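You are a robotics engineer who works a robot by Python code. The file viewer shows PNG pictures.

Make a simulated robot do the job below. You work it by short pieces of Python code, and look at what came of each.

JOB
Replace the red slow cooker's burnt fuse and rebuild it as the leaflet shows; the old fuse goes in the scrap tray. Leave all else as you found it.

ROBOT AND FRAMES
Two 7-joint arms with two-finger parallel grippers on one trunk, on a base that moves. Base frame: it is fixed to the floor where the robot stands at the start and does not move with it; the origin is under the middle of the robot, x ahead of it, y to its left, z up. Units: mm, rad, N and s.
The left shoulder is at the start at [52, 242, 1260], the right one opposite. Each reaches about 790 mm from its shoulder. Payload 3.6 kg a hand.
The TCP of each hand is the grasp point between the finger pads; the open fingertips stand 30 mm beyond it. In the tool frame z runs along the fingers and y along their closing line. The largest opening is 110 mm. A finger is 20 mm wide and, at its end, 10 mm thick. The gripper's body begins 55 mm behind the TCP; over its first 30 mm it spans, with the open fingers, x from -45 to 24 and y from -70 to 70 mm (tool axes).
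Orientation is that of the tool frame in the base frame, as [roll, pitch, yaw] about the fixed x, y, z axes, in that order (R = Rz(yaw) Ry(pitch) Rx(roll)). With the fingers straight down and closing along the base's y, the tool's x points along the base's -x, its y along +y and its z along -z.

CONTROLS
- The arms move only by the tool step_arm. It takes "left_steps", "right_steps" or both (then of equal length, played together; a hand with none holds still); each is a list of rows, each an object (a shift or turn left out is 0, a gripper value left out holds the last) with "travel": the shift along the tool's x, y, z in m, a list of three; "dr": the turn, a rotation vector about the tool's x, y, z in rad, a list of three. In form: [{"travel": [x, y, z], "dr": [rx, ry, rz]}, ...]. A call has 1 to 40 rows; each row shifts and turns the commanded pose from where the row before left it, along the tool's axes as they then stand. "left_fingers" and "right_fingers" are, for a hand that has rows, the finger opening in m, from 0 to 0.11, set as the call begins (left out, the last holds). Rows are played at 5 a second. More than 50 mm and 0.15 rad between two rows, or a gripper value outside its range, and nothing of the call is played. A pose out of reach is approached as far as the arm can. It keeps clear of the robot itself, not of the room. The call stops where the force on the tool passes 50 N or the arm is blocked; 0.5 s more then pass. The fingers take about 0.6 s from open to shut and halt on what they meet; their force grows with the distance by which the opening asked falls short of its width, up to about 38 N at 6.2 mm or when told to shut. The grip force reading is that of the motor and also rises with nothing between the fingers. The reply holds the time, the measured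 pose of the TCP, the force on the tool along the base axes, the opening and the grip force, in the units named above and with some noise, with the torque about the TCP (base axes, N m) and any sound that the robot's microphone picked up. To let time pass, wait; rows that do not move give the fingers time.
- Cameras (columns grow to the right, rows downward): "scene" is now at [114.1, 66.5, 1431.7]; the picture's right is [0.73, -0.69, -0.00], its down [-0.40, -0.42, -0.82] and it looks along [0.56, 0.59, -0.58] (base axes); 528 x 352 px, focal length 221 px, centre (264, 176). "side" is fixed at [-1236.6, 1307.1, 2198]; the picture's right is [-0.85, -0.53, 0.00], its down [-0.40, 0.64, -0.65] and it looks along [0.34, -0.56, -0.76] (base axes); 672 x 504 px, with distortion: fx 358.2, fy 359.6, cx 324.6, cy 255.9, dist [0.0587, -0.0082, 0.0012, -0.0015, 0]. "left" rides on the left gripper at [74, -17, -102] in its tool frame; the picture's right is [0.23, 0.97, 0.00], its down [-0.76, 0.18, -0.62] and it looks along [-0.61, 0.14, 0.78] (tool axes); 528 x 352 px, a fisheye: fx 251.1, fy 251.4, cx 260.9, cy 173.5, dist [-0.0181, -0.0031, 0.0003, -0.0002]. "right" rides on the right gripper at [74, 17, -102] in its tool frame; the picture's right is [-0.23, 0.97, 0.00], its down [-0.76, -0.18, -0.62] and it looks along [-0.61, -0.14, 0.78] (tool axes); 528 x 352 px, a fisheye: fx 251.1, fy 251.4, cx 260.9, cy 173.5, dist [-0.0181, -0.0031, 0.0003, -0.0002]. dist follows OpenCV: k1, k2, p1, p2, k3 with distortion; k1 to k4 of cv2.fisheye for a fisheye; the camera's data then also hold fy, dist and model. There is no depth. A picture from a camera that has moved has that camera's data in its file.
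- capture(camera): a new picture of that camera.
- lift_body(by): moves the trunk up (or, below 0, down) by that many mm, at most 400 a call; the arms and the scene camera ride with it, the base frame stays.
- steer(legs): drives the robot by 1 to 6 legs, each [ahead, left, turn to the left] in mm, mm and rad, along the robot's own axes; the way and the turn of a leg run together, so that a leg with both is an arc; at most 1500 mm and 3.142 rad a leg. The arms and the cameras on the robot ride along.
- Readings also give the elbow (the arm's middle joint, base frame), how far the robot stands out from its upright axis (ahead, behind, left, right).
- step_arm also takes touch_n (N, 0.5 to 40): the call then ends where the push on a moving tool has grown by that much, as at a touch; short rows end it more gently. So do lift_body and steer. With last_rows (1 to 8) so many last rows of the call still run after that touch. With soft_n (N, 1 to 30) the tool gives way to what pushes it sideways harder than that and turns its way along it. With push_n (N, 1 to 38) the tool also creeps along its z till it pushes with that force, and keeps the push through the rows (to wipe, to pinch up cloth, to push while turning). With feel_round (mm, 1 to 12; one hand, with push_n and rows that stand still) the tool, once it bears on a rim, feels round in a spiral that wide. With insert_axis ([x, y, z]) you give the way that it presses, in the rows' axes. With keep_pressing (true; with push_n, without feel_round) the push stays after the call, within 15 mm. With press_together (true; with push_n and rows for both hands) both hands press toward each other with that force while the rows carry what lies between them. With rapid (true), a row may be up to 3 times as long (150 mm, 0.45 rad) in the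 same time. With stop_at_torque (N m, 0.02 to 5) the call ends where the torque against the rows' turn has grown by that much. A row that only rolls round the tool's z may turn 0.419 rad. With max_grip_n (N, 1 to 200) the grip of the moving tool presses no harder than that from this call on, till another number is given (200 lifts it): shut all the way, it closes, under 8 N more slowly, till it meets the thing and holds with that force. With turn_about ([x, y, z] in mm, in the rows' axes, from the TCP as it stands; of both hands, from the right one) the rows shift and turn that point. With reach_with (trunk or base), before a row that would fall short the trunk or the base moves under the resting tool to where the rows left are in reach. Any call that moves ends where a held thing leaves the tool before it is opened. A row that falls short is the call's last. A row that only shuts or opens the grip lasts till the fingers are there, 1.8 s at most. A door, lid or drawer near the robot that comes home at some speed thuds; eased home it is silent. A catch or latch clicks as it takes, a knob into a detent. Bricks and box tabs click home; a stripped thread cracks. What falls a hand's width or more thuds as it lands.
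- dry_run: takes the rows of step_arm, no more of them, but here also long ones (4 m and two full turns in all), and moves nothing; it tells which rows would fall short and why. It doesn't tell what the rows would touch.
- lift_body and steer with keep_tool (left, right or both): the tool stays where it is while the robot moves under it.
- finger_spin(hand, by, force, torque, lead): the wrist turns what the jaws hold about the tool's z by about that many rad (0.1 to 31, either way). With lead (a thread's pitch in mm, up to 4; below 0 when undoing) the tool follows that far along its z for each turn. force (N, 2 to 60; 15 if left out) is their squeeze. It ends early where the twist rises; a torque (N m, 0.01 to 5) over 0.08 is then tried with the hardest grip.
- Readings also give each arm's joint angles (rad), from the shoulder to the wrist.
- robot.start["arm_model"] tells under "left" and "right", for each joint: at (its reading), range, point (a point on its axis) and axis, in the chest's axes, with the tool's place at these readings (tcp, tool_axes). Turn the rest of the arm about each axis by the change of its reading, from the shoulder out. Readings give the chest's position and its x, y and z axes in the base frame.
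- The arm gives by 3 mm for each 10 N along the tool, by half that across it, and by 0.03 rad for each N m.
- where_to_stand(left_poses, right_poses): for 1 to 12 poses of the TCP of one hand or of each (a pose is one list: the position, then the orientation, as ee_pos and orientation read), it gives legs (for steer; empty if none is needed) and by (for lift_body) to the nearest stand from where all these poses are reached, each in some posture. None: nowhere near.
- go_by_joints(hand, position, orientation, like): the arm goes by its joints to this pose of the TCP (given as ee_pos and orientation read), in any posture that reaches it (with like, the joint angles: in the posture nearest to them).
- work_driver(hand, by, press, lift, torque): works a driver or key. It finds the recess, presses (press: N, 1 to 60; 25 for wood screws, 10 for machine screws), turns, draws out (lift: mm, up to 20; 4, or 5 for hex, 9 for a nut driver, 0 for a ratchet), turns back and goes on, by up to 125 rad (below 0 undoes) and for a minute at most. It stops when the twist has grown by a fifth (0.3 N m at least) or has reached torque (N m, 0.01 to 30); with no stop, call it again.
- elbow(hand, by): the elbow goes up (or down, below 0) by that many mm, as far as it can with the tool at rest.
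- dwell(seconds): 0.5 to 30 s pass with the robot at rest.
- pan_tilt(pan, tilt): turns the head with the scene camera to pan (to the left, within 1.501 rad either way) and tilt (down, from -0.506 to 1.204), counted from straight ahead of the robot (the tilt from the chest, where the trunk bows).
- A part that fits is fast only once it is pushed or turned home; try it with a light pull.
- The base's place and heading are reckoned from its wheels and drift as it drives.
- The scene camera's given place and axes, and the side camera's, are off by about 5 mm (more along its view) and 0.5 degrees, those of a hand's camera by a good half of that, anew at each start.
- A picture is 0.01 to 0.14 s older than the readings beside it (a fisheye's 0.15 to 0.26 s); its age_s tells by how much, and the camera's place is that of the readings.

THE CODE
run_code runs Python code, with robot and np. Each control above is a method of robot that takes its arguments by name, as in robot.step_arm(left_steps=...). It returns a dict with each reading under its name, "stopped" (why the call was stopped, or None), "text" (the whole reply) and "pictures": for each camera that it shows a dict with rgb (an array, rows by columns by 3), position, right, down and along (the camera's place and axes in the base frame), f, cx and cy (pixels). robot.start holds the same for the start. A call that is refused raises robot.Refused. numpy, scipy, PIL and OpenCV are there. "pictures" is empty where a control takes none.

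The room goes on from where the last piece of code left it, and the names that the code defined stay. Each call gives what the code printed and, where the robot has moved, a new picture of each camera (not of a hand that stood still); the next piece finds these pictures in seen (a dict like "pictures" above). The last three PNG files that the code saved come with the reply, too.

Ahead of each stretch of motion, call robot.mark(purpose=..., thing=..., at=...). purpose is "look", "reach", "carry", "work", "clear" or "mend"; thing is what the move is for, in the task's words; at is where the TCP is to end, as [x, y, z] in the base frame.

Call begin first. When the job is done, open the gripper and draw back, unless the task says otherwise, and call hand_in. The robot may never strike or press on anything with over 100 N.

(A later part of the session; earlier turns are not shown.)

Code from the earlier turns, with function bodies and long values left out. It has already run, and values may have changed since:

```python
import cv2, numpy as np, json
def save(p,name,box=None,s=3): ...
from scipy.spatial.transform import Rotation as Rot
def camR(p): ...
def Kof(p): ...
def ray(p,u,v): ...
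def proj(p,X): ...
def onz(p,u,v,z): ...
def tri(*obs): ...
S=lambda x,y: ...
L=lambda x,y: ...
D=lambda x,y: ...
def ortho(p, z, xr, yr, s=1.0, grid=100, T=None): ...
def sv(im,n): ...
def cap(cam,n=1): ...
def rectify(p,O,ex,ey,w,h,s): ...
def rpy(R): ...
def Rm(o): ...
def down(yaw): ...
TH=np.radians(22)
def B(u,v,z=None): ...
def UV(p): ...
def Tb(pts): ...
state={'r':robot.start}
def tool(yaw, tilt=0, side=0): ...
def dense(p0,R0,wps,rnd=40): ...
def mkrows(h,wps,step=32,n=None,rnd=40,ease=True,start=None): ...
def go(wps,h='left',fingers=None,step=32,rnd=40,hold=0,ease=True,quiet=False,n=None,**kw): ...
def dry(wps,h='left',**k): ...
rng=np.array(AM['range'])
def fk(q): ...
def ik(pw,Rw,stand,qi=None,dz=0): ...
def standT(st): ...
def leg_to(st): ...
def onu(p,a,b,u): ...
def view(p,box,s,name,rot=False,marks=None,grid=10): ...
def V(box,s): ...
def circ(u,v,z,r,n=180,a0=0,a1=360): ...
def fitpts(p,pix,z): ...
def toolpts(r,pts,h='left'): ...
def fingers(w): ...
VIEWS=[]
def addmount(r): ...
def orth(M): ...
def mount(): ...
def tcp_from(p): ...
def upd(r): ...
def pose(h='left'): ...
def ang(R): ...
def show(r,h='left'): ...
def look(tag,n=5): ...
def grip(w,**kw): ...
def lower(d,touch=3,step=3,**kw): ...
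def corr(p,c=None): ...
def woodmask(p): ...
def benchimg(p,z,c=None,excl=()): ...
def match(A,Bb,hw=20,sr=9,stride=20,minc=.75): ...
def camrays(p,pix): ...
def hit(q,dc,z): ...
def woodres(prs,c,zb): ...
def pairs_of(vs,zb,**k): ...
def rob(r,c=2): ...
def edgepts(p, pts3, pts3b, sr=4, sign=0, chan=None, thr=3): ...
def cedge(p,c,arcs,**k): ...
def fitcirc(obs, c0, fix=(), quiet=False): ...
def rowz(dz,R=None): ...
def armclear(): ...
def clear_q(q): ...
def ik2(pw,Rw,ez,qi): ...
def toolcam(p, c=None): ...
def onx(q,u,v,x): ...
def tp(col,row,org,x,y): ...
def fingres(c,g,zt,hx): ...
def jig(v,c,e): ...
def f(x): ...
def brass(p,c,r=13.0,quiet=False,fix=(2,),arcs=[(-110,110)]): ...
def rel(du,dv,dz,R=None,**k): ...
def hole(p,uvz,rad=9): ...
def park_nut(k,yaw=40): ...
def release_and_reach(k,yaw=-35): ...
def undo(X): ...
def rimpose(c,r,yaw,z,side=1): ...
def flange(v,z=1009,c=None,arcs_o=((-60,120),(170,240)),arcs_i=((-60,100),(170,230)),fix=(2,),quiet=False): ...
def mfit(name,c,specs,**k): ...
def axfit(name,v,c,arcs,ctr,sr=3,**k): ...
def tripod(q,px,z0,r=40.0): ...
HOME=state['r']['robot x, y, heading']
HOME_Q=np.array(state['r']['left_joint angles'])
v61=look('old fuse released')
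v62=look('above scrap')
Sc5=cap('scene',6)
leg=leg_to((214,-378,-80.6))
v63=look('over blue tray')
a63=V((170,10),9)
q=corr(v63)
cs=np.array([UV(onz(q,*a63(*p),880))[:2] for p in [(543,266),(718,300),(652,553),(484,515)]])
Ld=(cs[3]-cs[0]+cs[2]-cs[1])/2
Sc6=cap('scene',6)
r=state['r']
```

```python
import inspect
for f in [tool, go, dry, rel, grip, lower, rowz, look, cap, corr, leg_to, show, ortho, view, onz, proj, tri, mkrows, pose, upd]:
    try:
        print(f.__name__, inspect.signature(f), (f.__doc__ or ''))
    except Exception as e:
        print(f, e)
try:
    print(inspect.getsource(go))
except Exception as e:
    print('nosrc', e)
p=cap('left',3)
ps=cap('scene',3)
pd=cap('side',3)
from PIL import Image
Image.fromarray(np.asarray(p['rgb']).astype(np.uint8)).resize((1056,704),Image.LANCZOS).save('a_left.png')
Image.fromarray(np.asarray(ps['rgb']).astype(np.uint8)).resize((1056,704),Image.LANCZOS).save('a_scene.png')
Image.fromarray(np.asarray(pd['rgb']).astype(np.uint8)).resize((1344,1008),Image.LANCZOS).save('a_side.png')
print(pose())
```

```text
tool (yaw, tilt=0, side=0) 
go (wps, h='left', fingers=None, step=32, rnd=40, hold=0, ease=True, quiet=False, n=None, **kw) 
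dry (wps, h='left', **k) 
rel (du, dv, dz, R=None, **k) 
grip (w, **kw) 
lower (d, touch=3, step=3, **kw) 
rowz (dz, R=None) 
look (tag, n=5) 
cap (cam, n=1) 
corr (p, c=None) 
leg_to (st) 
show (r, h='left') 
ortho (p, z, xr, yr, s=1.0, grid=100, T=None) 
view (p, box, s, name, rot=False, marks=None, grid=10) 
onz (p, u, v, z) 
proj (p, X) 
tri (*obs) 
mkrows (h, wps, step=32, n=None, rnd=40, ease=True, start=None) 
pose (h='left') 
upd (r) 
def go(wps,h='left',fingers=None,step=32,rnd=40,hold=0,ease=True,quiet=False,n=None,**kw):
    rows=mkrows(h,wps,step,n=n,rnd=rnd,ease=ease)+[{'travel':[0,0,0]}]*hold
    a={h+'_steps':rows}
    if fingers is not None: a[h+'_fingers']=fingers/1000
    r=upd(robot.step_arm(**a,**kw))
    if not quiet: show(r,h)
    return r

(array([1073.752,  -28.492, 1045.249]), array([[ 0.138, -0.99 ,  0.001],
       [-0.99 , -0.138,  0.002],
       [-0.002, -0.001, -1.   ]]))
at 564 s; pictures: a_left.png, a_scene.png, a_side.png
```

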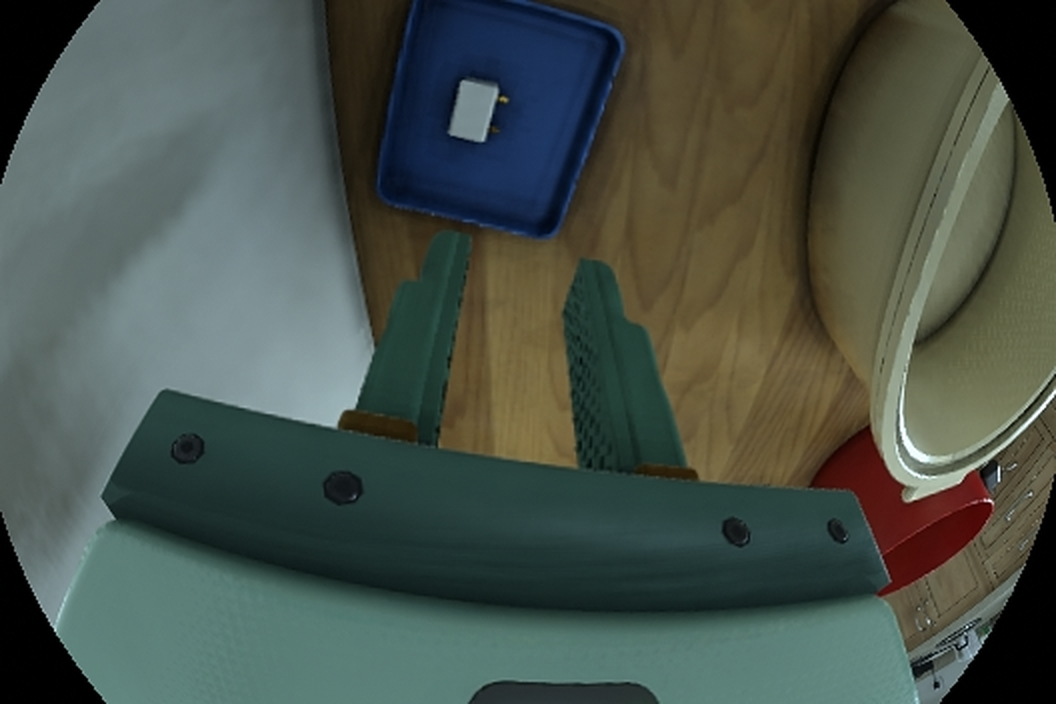

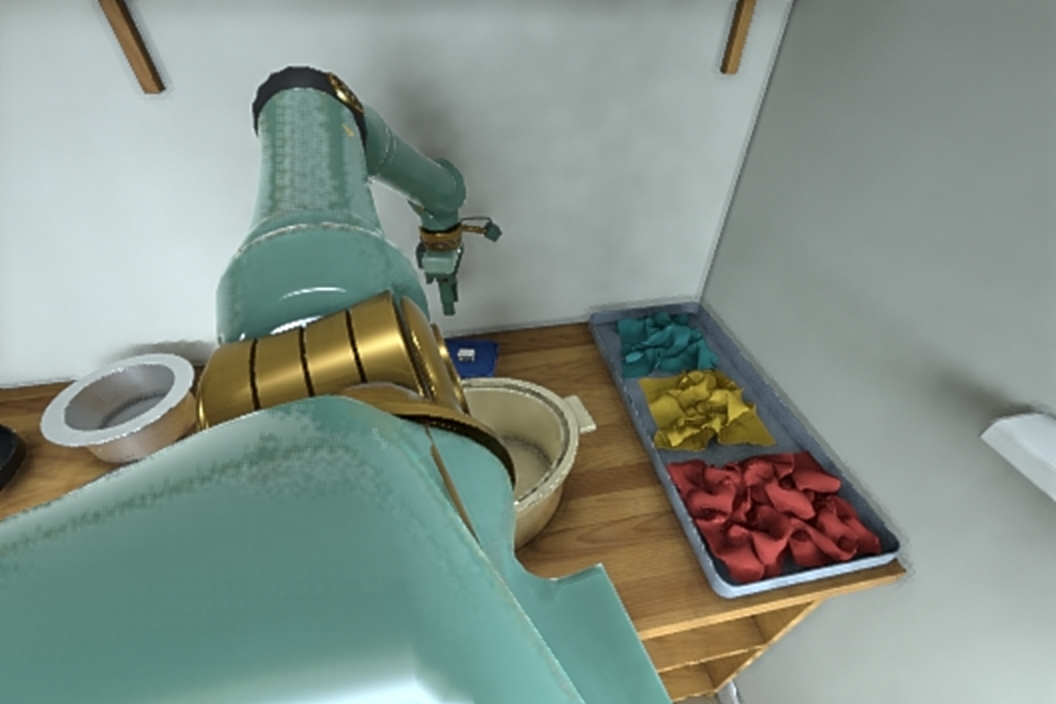

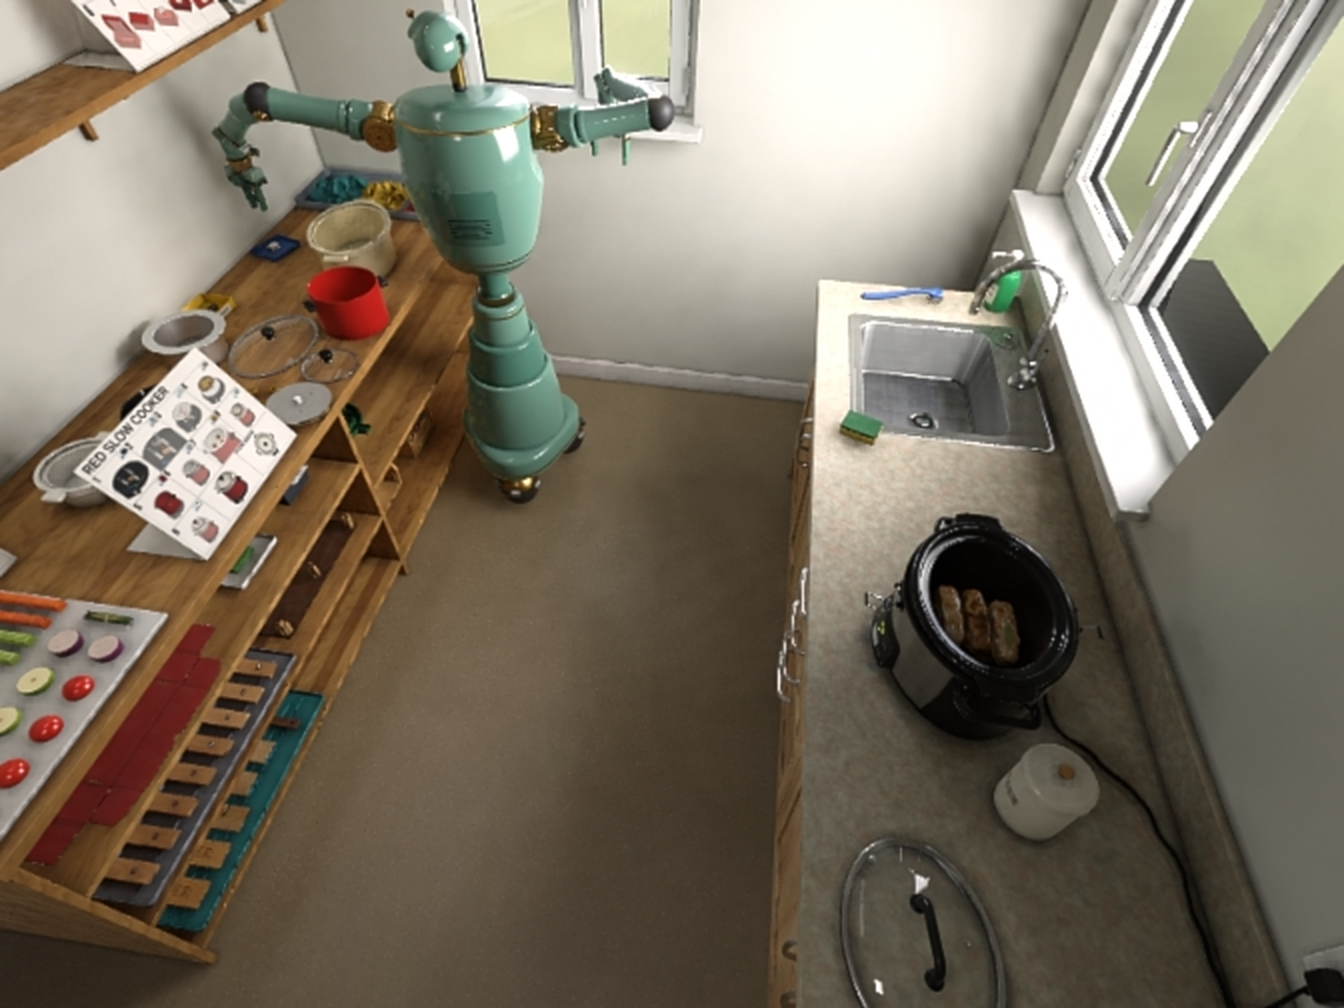

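```python
ps=cap('scene',5)
im=ortho(ps,863,(380,1150),(-1000,-300),s=1.2,grid=50,T=Tb); sv(im,'a.png')
for px in [(320,319),(360,309),(400,298),(440,287)]:
    print(UV(onz(ps,*px,863)).round(0))
view(ps,(240,180,470,352),5,'b.png')
Cp=np.array(state['r']['chest position']); CR=np.array(state['r']['chest axes']).T
p_,R_,pts=fk(np.array(state['r']['left_joint angles']))
print([UV(CR@x+Cp).round(0) for x in pts], UV(CR@p_+Cp).round(0))
print(rng)
for v in (-580,-620,-660,-700):
    print('v',v)
    dry([(B(800,-560,1080),tool(0)),(B(560,v,1040),tool(0,30)),(B(485,v,950),tool(0,90)),(B(485,v,883),tool(0,90))],step=45)
```

```text
[ 445. -596.  863.]
[ 445. -705.  863.]
[ 447. -822.  863.]
[ 449. -948.  863.]
[array([ 387., -383., 1331.]), array([ 454., -372., 1331.]), array([ 543., -353., 1354.]), array([ 759., -327., 1386.]), array([ 845., -351., 1349.]), array([ 984., -430., 1236.]), array([ 984., -429., 1181.])] [ 984. -430. 1046.]
[[-1.152  2.967]
 [-0.401  2.566]
 [-2.566  2.566]
 [ 0.035  2.513]
 [-2.862  2.862]
 [-2.862  2.862]
 [-3.002  3.002]]
v -580
left hand would fall short: row 14, 15, 16, 17, 18, 19, 20, 21, 22, 23, 24, 25 (row 14: joint 7 at its end (1 is at the shoulder); short by 24.0 mm and 0.052 rad; the last pose is in reach with the trunk moved by -50.0 mm; with reach_with the robot looks for a place from which the rows are in reach)
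v -620
left hand would fall short: row 14, 15, 16, 17, 18, 19, 20, 21, 22, 23, 24, 25 (row 14: joint 7 at its end (1 is at the shoulder); short by 23.0 mm and 0.052 rad; the last pose is in reach with the trunk moved by -50.0 mm; with reach_with the robot looks for a place from which the rows are in reach)
v -660
left hand would fall short: row 15, 16, 17, 18, 19, 20, 21, 22, 23, 24, 25, 26 (row 15: joint 7 at its end (1 is at the shoulder); short by 36.0 mm and 0.07 rad; the last pose is in reach with the trunk moved by -100.0 mm; with reach_with the robot looks for a place from which the rows are in reach)
v -700
left hand would fall short: row 15, 16, 17, 18, 19, 20, 21, 22, 23, 24, 25, 26 (row 15: joint 2, 7 at its end (1 is at the shoulder); short by 18.0 mm and 0.035 rad; the last pose is in reach with the trunk moved by -100.0 mm; with reach_with the robot looks for a place from which the rows are in reach)
at 564 s; pictures: scene, side, a.png, b.png
```

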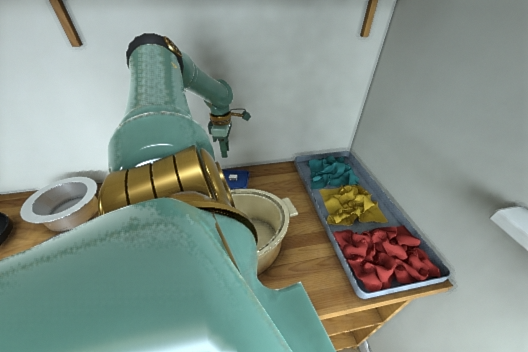

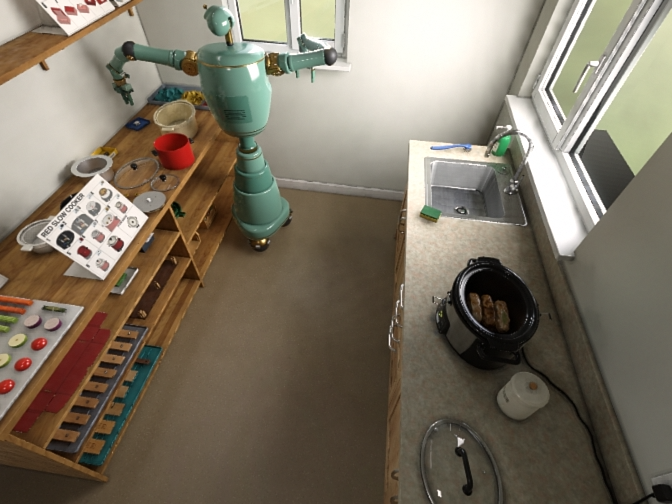

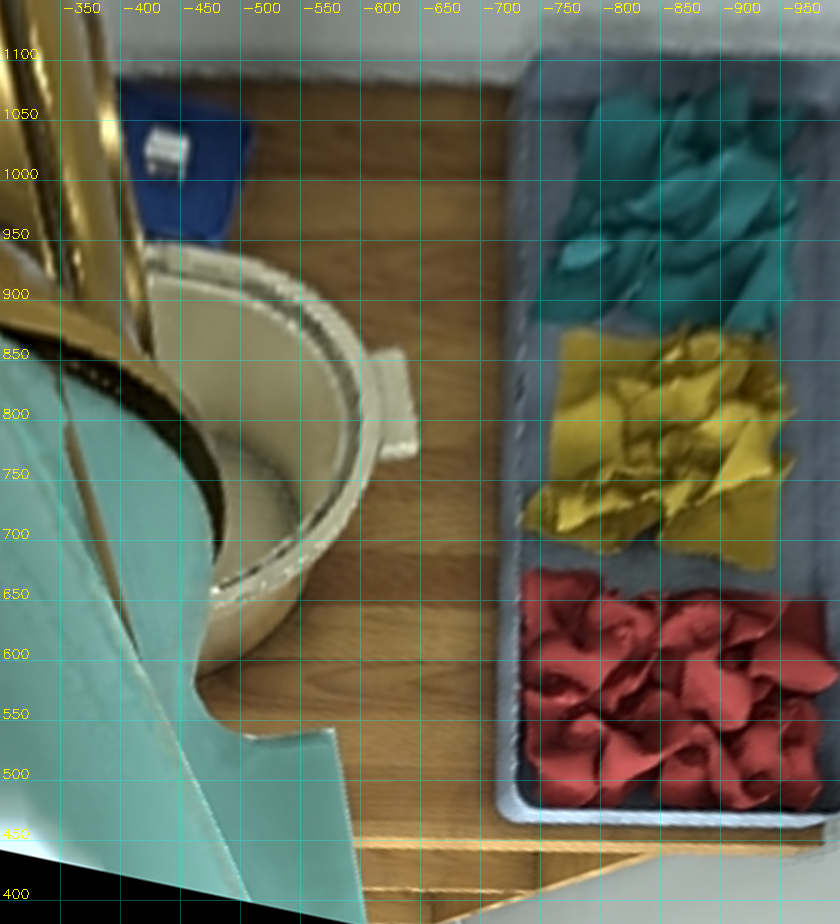

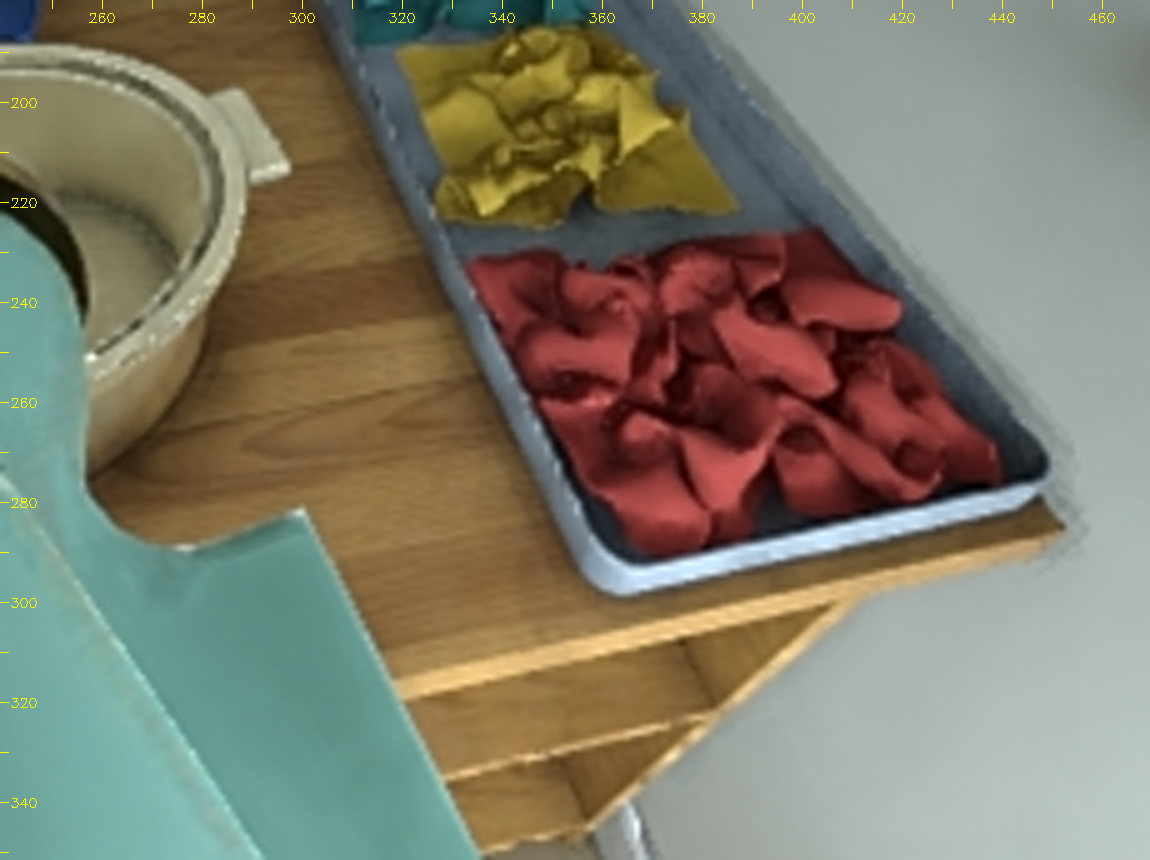

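```python
def stand_T(xyh):
    return Rot.from_euler('z',xyh[2]).as_matrix(),np.array([xyh[0],xyh[1],0.])
def home2now(w,dz=0):
    Rn,tn=stand_T(state['r']['robot x, y, heading']); Rh,th=stand_T(HOME)
    return (Rn@Rh.T@(np.array(w[0])-th)+tn+[0,0,dz],Rn@Rh.T@w[1])
print(HOME,HOME_Q)
def arcpose(c,yaw,tilt,back=20,dz=0):
    R=tool(yaw,tilt); return (B(*c)-R[:,2]*back+[0,0,dz],R)
for yw in (-180,-190,-170):
    c=(866,182,950.5)
    seq=[(B(850,250,1100),tool(0)),(B(860,200,1080),tool(-90)),(B(866,182,1030),tool(yw)),arcpose(c,yw,0,20),arcpose(c,yw,-45,20,6),arcpose(c,yw,-87,20),arcpose(c,yw,-87,20,40),
     (B(860,290,1030),tool(yw,-45)),(B(870,400,1010),tool(-176.3,3)),(B(870,400,922),tool(-176.3,3))]
    print(yw); 
    rows=mkrows('left',[home2now(w,8) for w in seq],n=40,ease=False,rnd=5)
    print(robot.dry_run(left_steps=rows)['text'])
view(corr(VIEWS[59]),(130,0,420,220),4,'a.png'); view(corr(VIEWS[50]),(130,0,420,220),4,'b.png'); save(VIEWS[28],'c.png',s=2)
```

```text
[74.0, 227.5, -0.622] [ 0.253  1.953 -1.084  1.342  2.566 -1.07   2.196]
-180
every row is in reach
-190
every row is in reach
-170
every row is in reach
at 564 s; pictures: scene, side, a.png, b.png, c.png
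```

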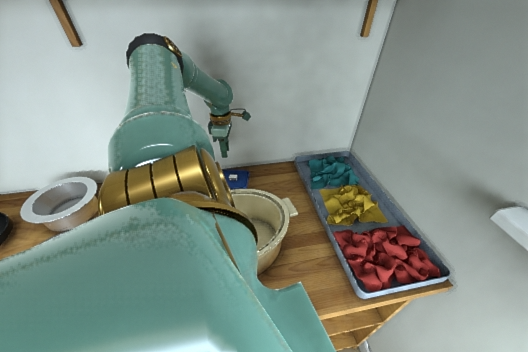

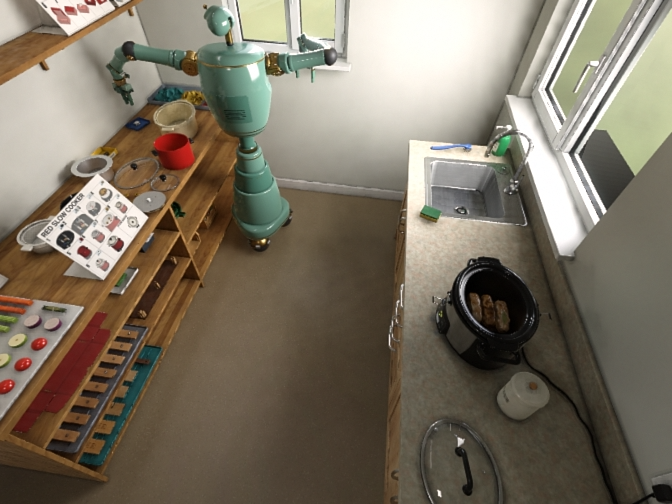

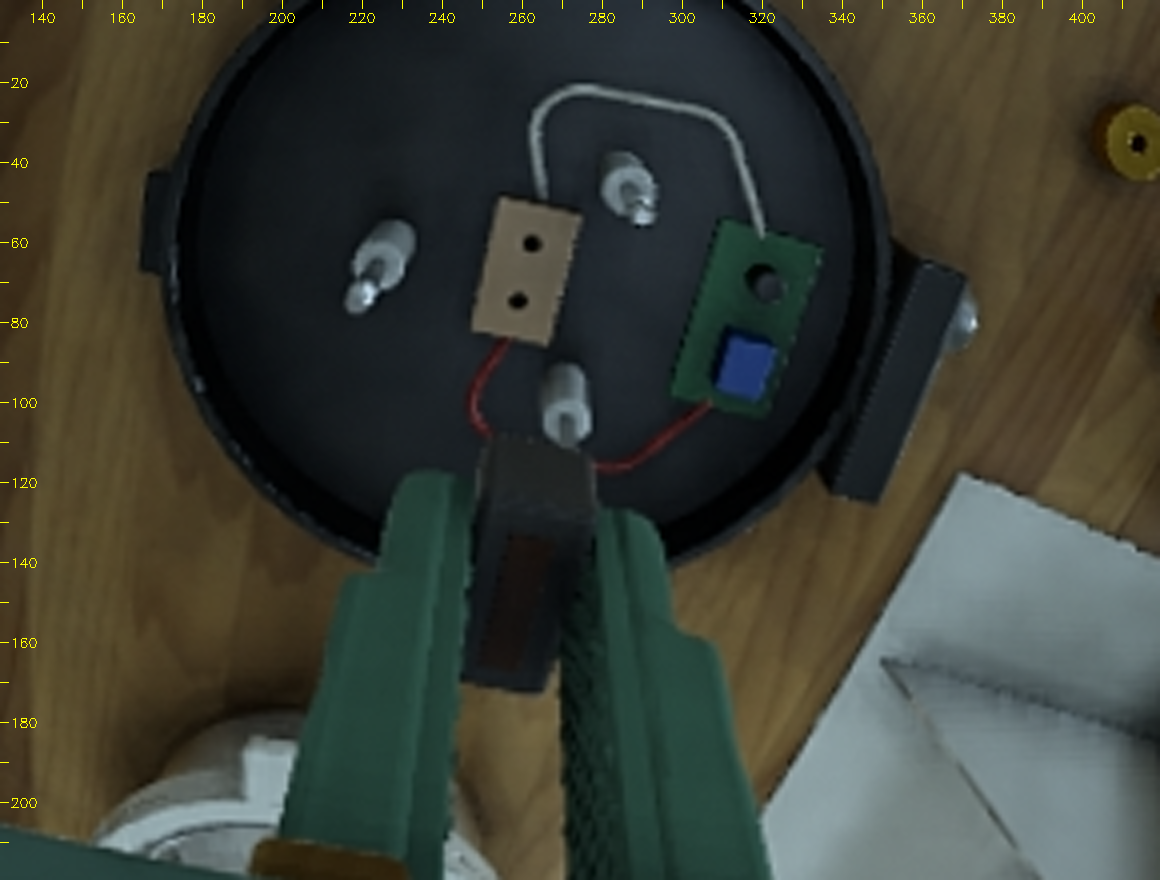

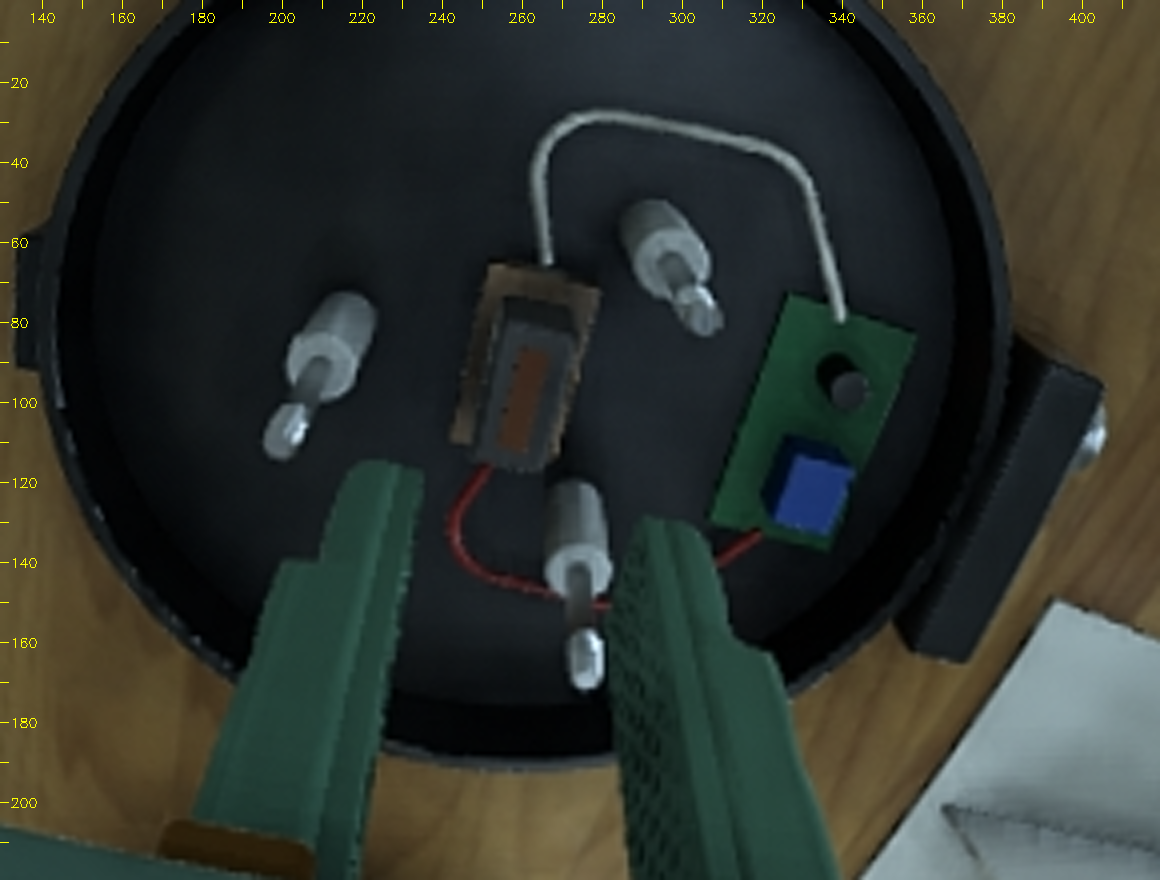

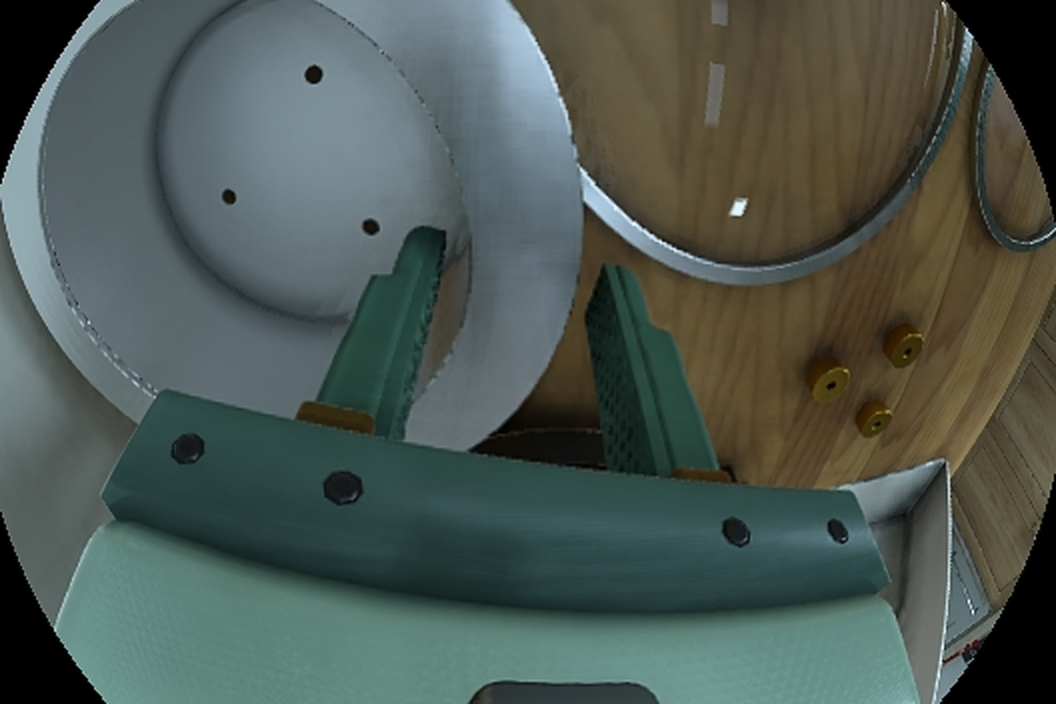

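```python
robot.mark(purpose='reach',thing='new fuse',at=list(map(float,B(1010,-450,897.5))))
wp=[(B(988,-440,1035),tool(25)),(B(1008,-450,1012),tool(-16))]
d=dry(wp)
if 'every row' in d['text']:
    r=go(wp,fingers=46,step=36,hold=2)
    v=look('over new fuse'); view(corr(v),(180,0,380,170),6,'a.png')
```

```text
every row is in reach
t 568.2 stop: None | uvz [1008.3 -449.8 1011.6] yaw/tilt/side [-16.14  -0.02  -0.01] F [-0.6 -0.2 -0.3] M [-0.01  0.01 -0.02] w 45.7 gf 0.0 elb [ 765. -335. 1315.] q [ 0.42  1.59 -1.05  0.83  2.45 -1.3   0.61]
at 568 s; pictures: scene, left, side, a.png
```

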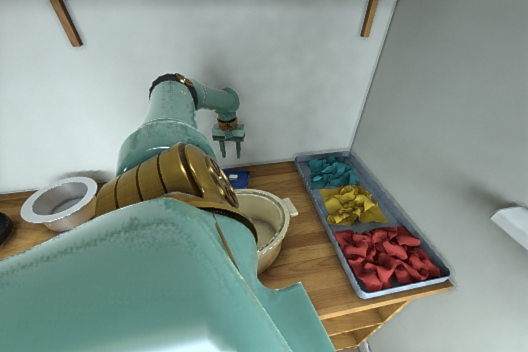

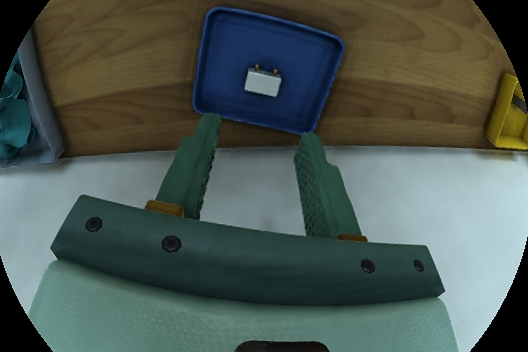

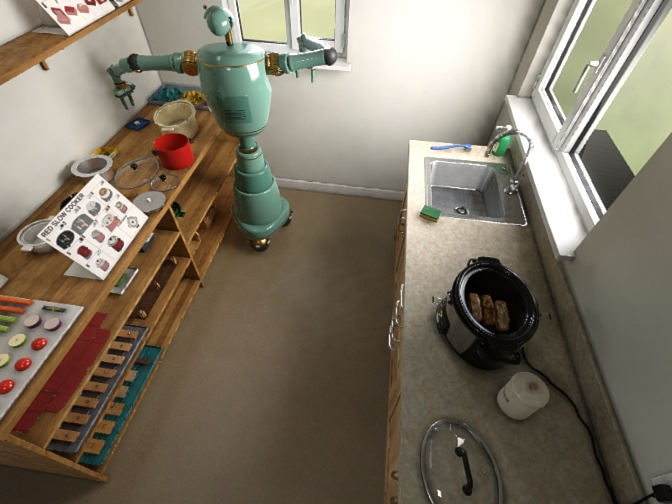

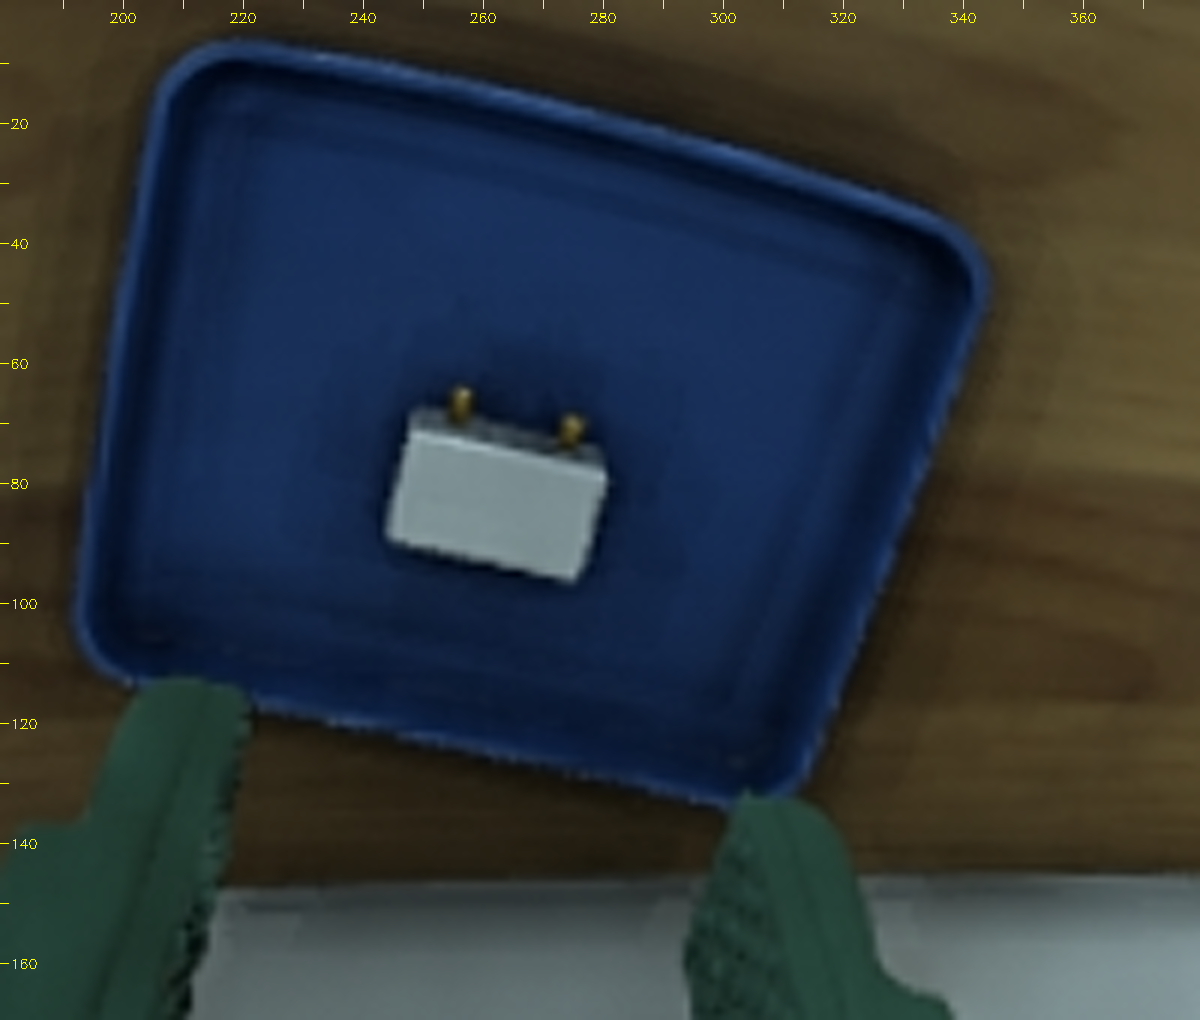

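```python
q=corr(VIEWS[-1]); f=V((180,0),6)
px=[f(411,429),f(607,470),f(577,582),f(386,537)]
for z in (878,880,882):
    X=np.array([UV(onz(q,*p,z))[:2] for p in px]); print(z,X.mean(0).round(1),np.linalg.norm(X-np.roll(X,1,0),axis=1).round(1),np.degrees(np.arctan2(*(-(X[1]-X[0]+X[2]-X[3])*[1,-1]))).round(1))
for p in [f(300,882),f(600,878),f(1000,872)]: print(UV(onz(q,*p,863)).round(0))
```

```text
878 [1010.  -448.1] [18.8 31.4 19.9 31.8] -16.6
880 [1009.3 -448. ] [18.6 31.1 19.7 31.5] -16.6
882 [1008.7 -448. ] [18.5 30.9 19.6 31.3] -16.6
[1089. -490.  863.]
[1091. -432.  863.]
[1093. -351.  863.]
at 568 s; pictures: none, as the robot has not moved
```

```python
r=upd(robot.lift_body(by=-80)); show(r); print(r['chest position'],r['trunk travel left (down, up)'])
v=look('near new fuse'); view(corr(v),(180,20,380,190),6,'a.png')
```

```text
t 569.8 stop: None | uvz [1008.2 -449.4  933.6] yaw/tilt/side [-15.97  -0.    -0.04] F [ 0.1  0.3 -0.1] M [-0.01 -0.01  0.03] w 45.7 gf 0.0 elb [ 767. -351. 1254.] q [ 0.27  1.65 -0.99  0.87  2.57 -1.22  0.53]
[352.4, -295.7, 1250.6] [-364.0, 399.0]
at 570 s; pictures: scene, right, left, side, a.png
```

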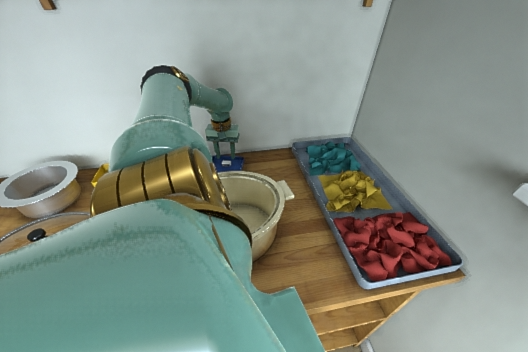

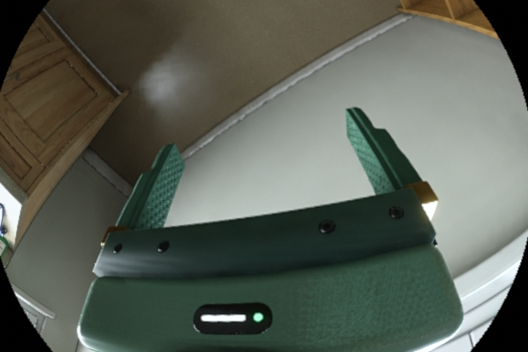

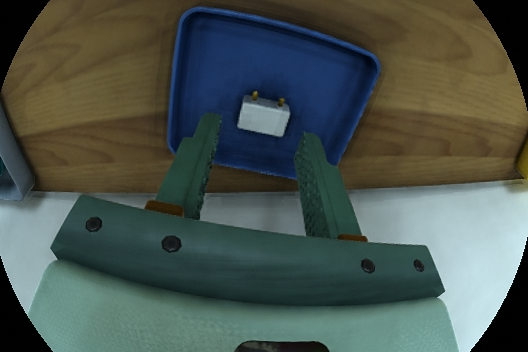

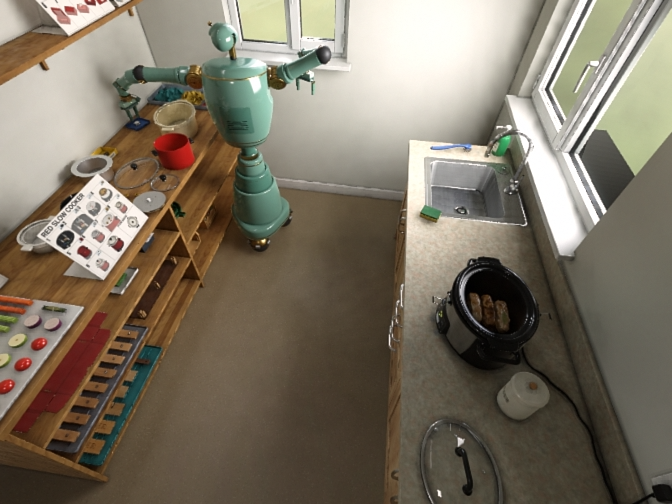

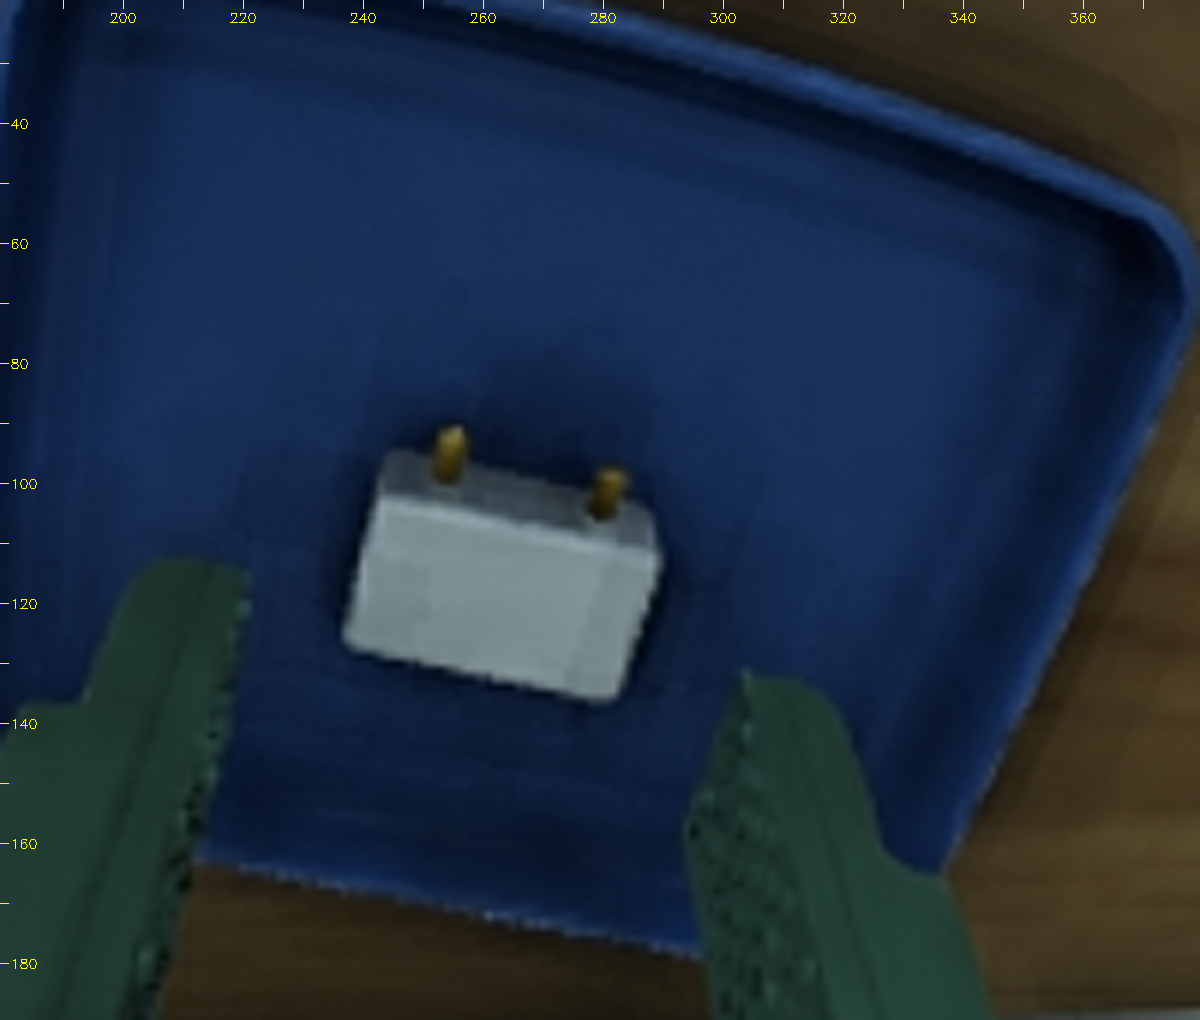

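```python
q2=corr(VIEWS[-1]); f2=V((180,20),6)
px2=[f2(379,492),f2(663,549),f2(617,705),f2(341,646)]
for a,b in zip(px,px2): 
    X,e=tri((q,*a),(q2,*b)); print(UV(X).round(1),e)
for z in (876,878,880,882):
    X=np.array([UV(onz(q2,*p,z))[:2] for p in px2]); print(z,X.mean(0).round(1),np.linalg.norm(X-np.roll(X,1,0),axis=1).round(1),np.degrees(np.arctan2(*(-(X[1]-X[0]+X[2]-X[3])*[1,-1]))).round(1))
```

```text
[ 997.3 -460.4  875.1] [0.3, 0.3]
[1004.7 -429.7  878. ] [0.7, 0.7]
[1022.6 -435.1  881.6] [0.6, 0.6]
[1013.4 -465.6  881.2] [0.0, 0.0]
876 [1011.1 -447.3] [20.1 32.5 21.  33.5] -16.0
878 [1010.1 -447.3] [19.8 32.  20.8 33.1] -16.0
880 [1009.1 -447.3] [19.6 31.6 20.5 32.7] -16.0
882 [1008.1 -447.2] [19.3 31.2 20.2 32.2] -16.0
at 570 s; pictures: none, as the robot has not moved
```

```python
wp=[(B(1009.3,-447.4,918),tool(-16)),(B(1009.3,-447.4,898.8),tool(-16))]
d=dry(wp)
if 'every row' in d['text']:
    r=go(wp,step=6,rnd=5,touch_n=4,hold=1)
    v=look('astride new fuse'); view(corr(v),(180,60,380,230),6,'a.png')
```

```text
every row is in reach
t 571.8 stop: None | uvz [1009.7 -447.1  898.6] yaw/tilt/side [-15.96   0.08   0.04] F [ 0.6 -0.2  0.2] M [ 0.   -0.02 -0.01] w 45.7 gf 0.0 elb [ 766. -357. 1225.] q [ 0.28  1.55 -0.97  0.77  2.52 -1.22  0.5 ]
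at 572 s; pictures: scene, left, side, a.png
```

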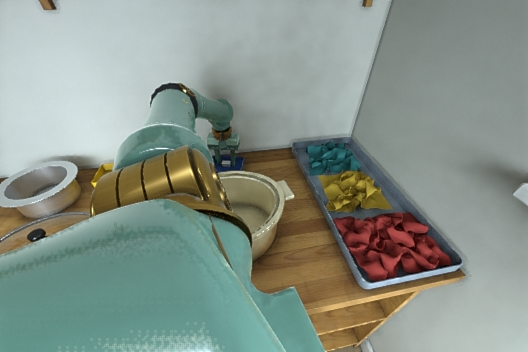

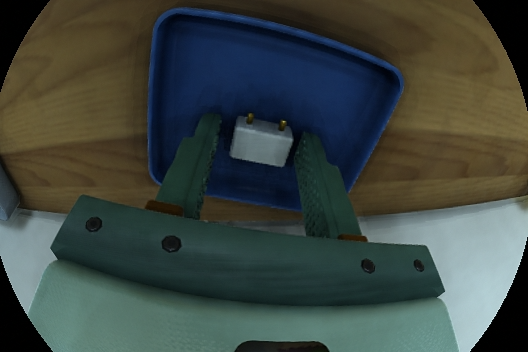

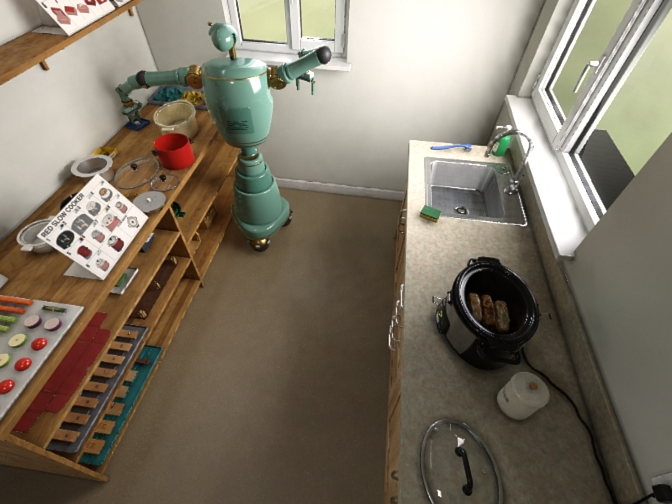

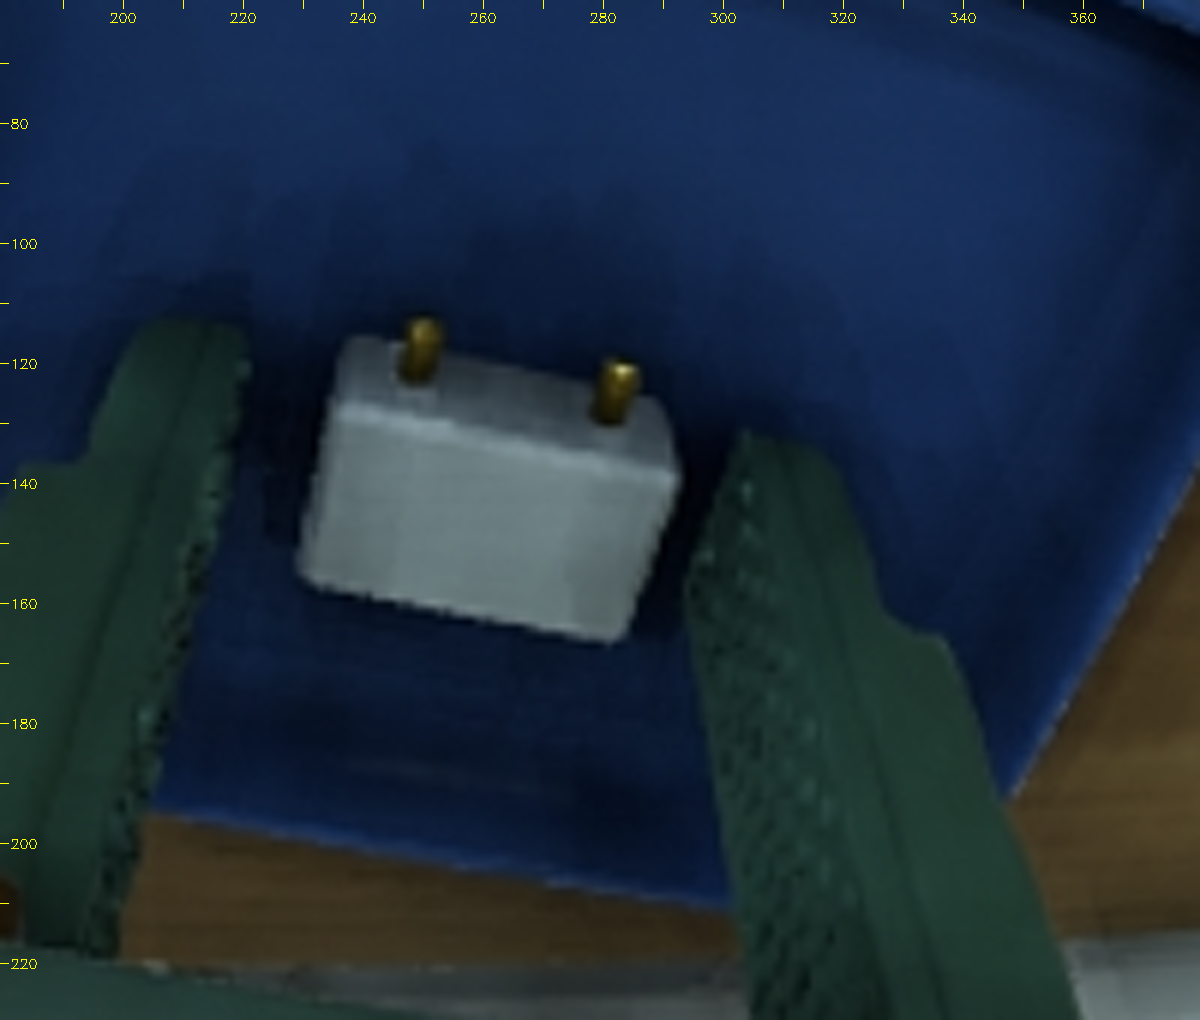

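```python
qt=toolcam(VIEWS[-1]); f3=V((180,60),6)
px3=[f3(333,404),f3(683,474),f3(620,644),f3(296,578)]
ok=False
for z in (16,18,20,22):
    X=np.array([onz(qt,*p,z)[:2] for p in px3]); print(z,X.mean(0).round(1),np.linalg.norm(X-np.roll(X,1,0),axis=1).round(1))
    if z==20: ok=np.linalg.norm(X[1]-X[0])>31
if ok:
    r=grip(0,max_grip_n=22)
    v=look('new fuse gripped'); view(corr(v),(180,60,380,230),6,'a.png')
```

```text
16 [0.9 0.3] [18.6 31.2 19.3 31.2]
18 [-0.3  0.6] [19.  31.7 19.7 31.7]
20 [-1.6  0.9] [19.3 32.3 20.  32.3]
22 [-2.8  1.1] [19.6 32.8 20.4 32.8]
t 573.4 stop: None | uvz [1009.5 -447.   898.1] yaw/tilt/side [-15.94   0.1    0.12] F [-0.1  0.2  0.2] M [0.04 0.01 0.01] w 31.2 gf 21.9 elb [ 771. -356. 1219.] q [ 0.28  1.54 -0.97  0.77  2.52 -1.22  0.5 ]
at 573 s; pictures: scene, left, side, a.png
```

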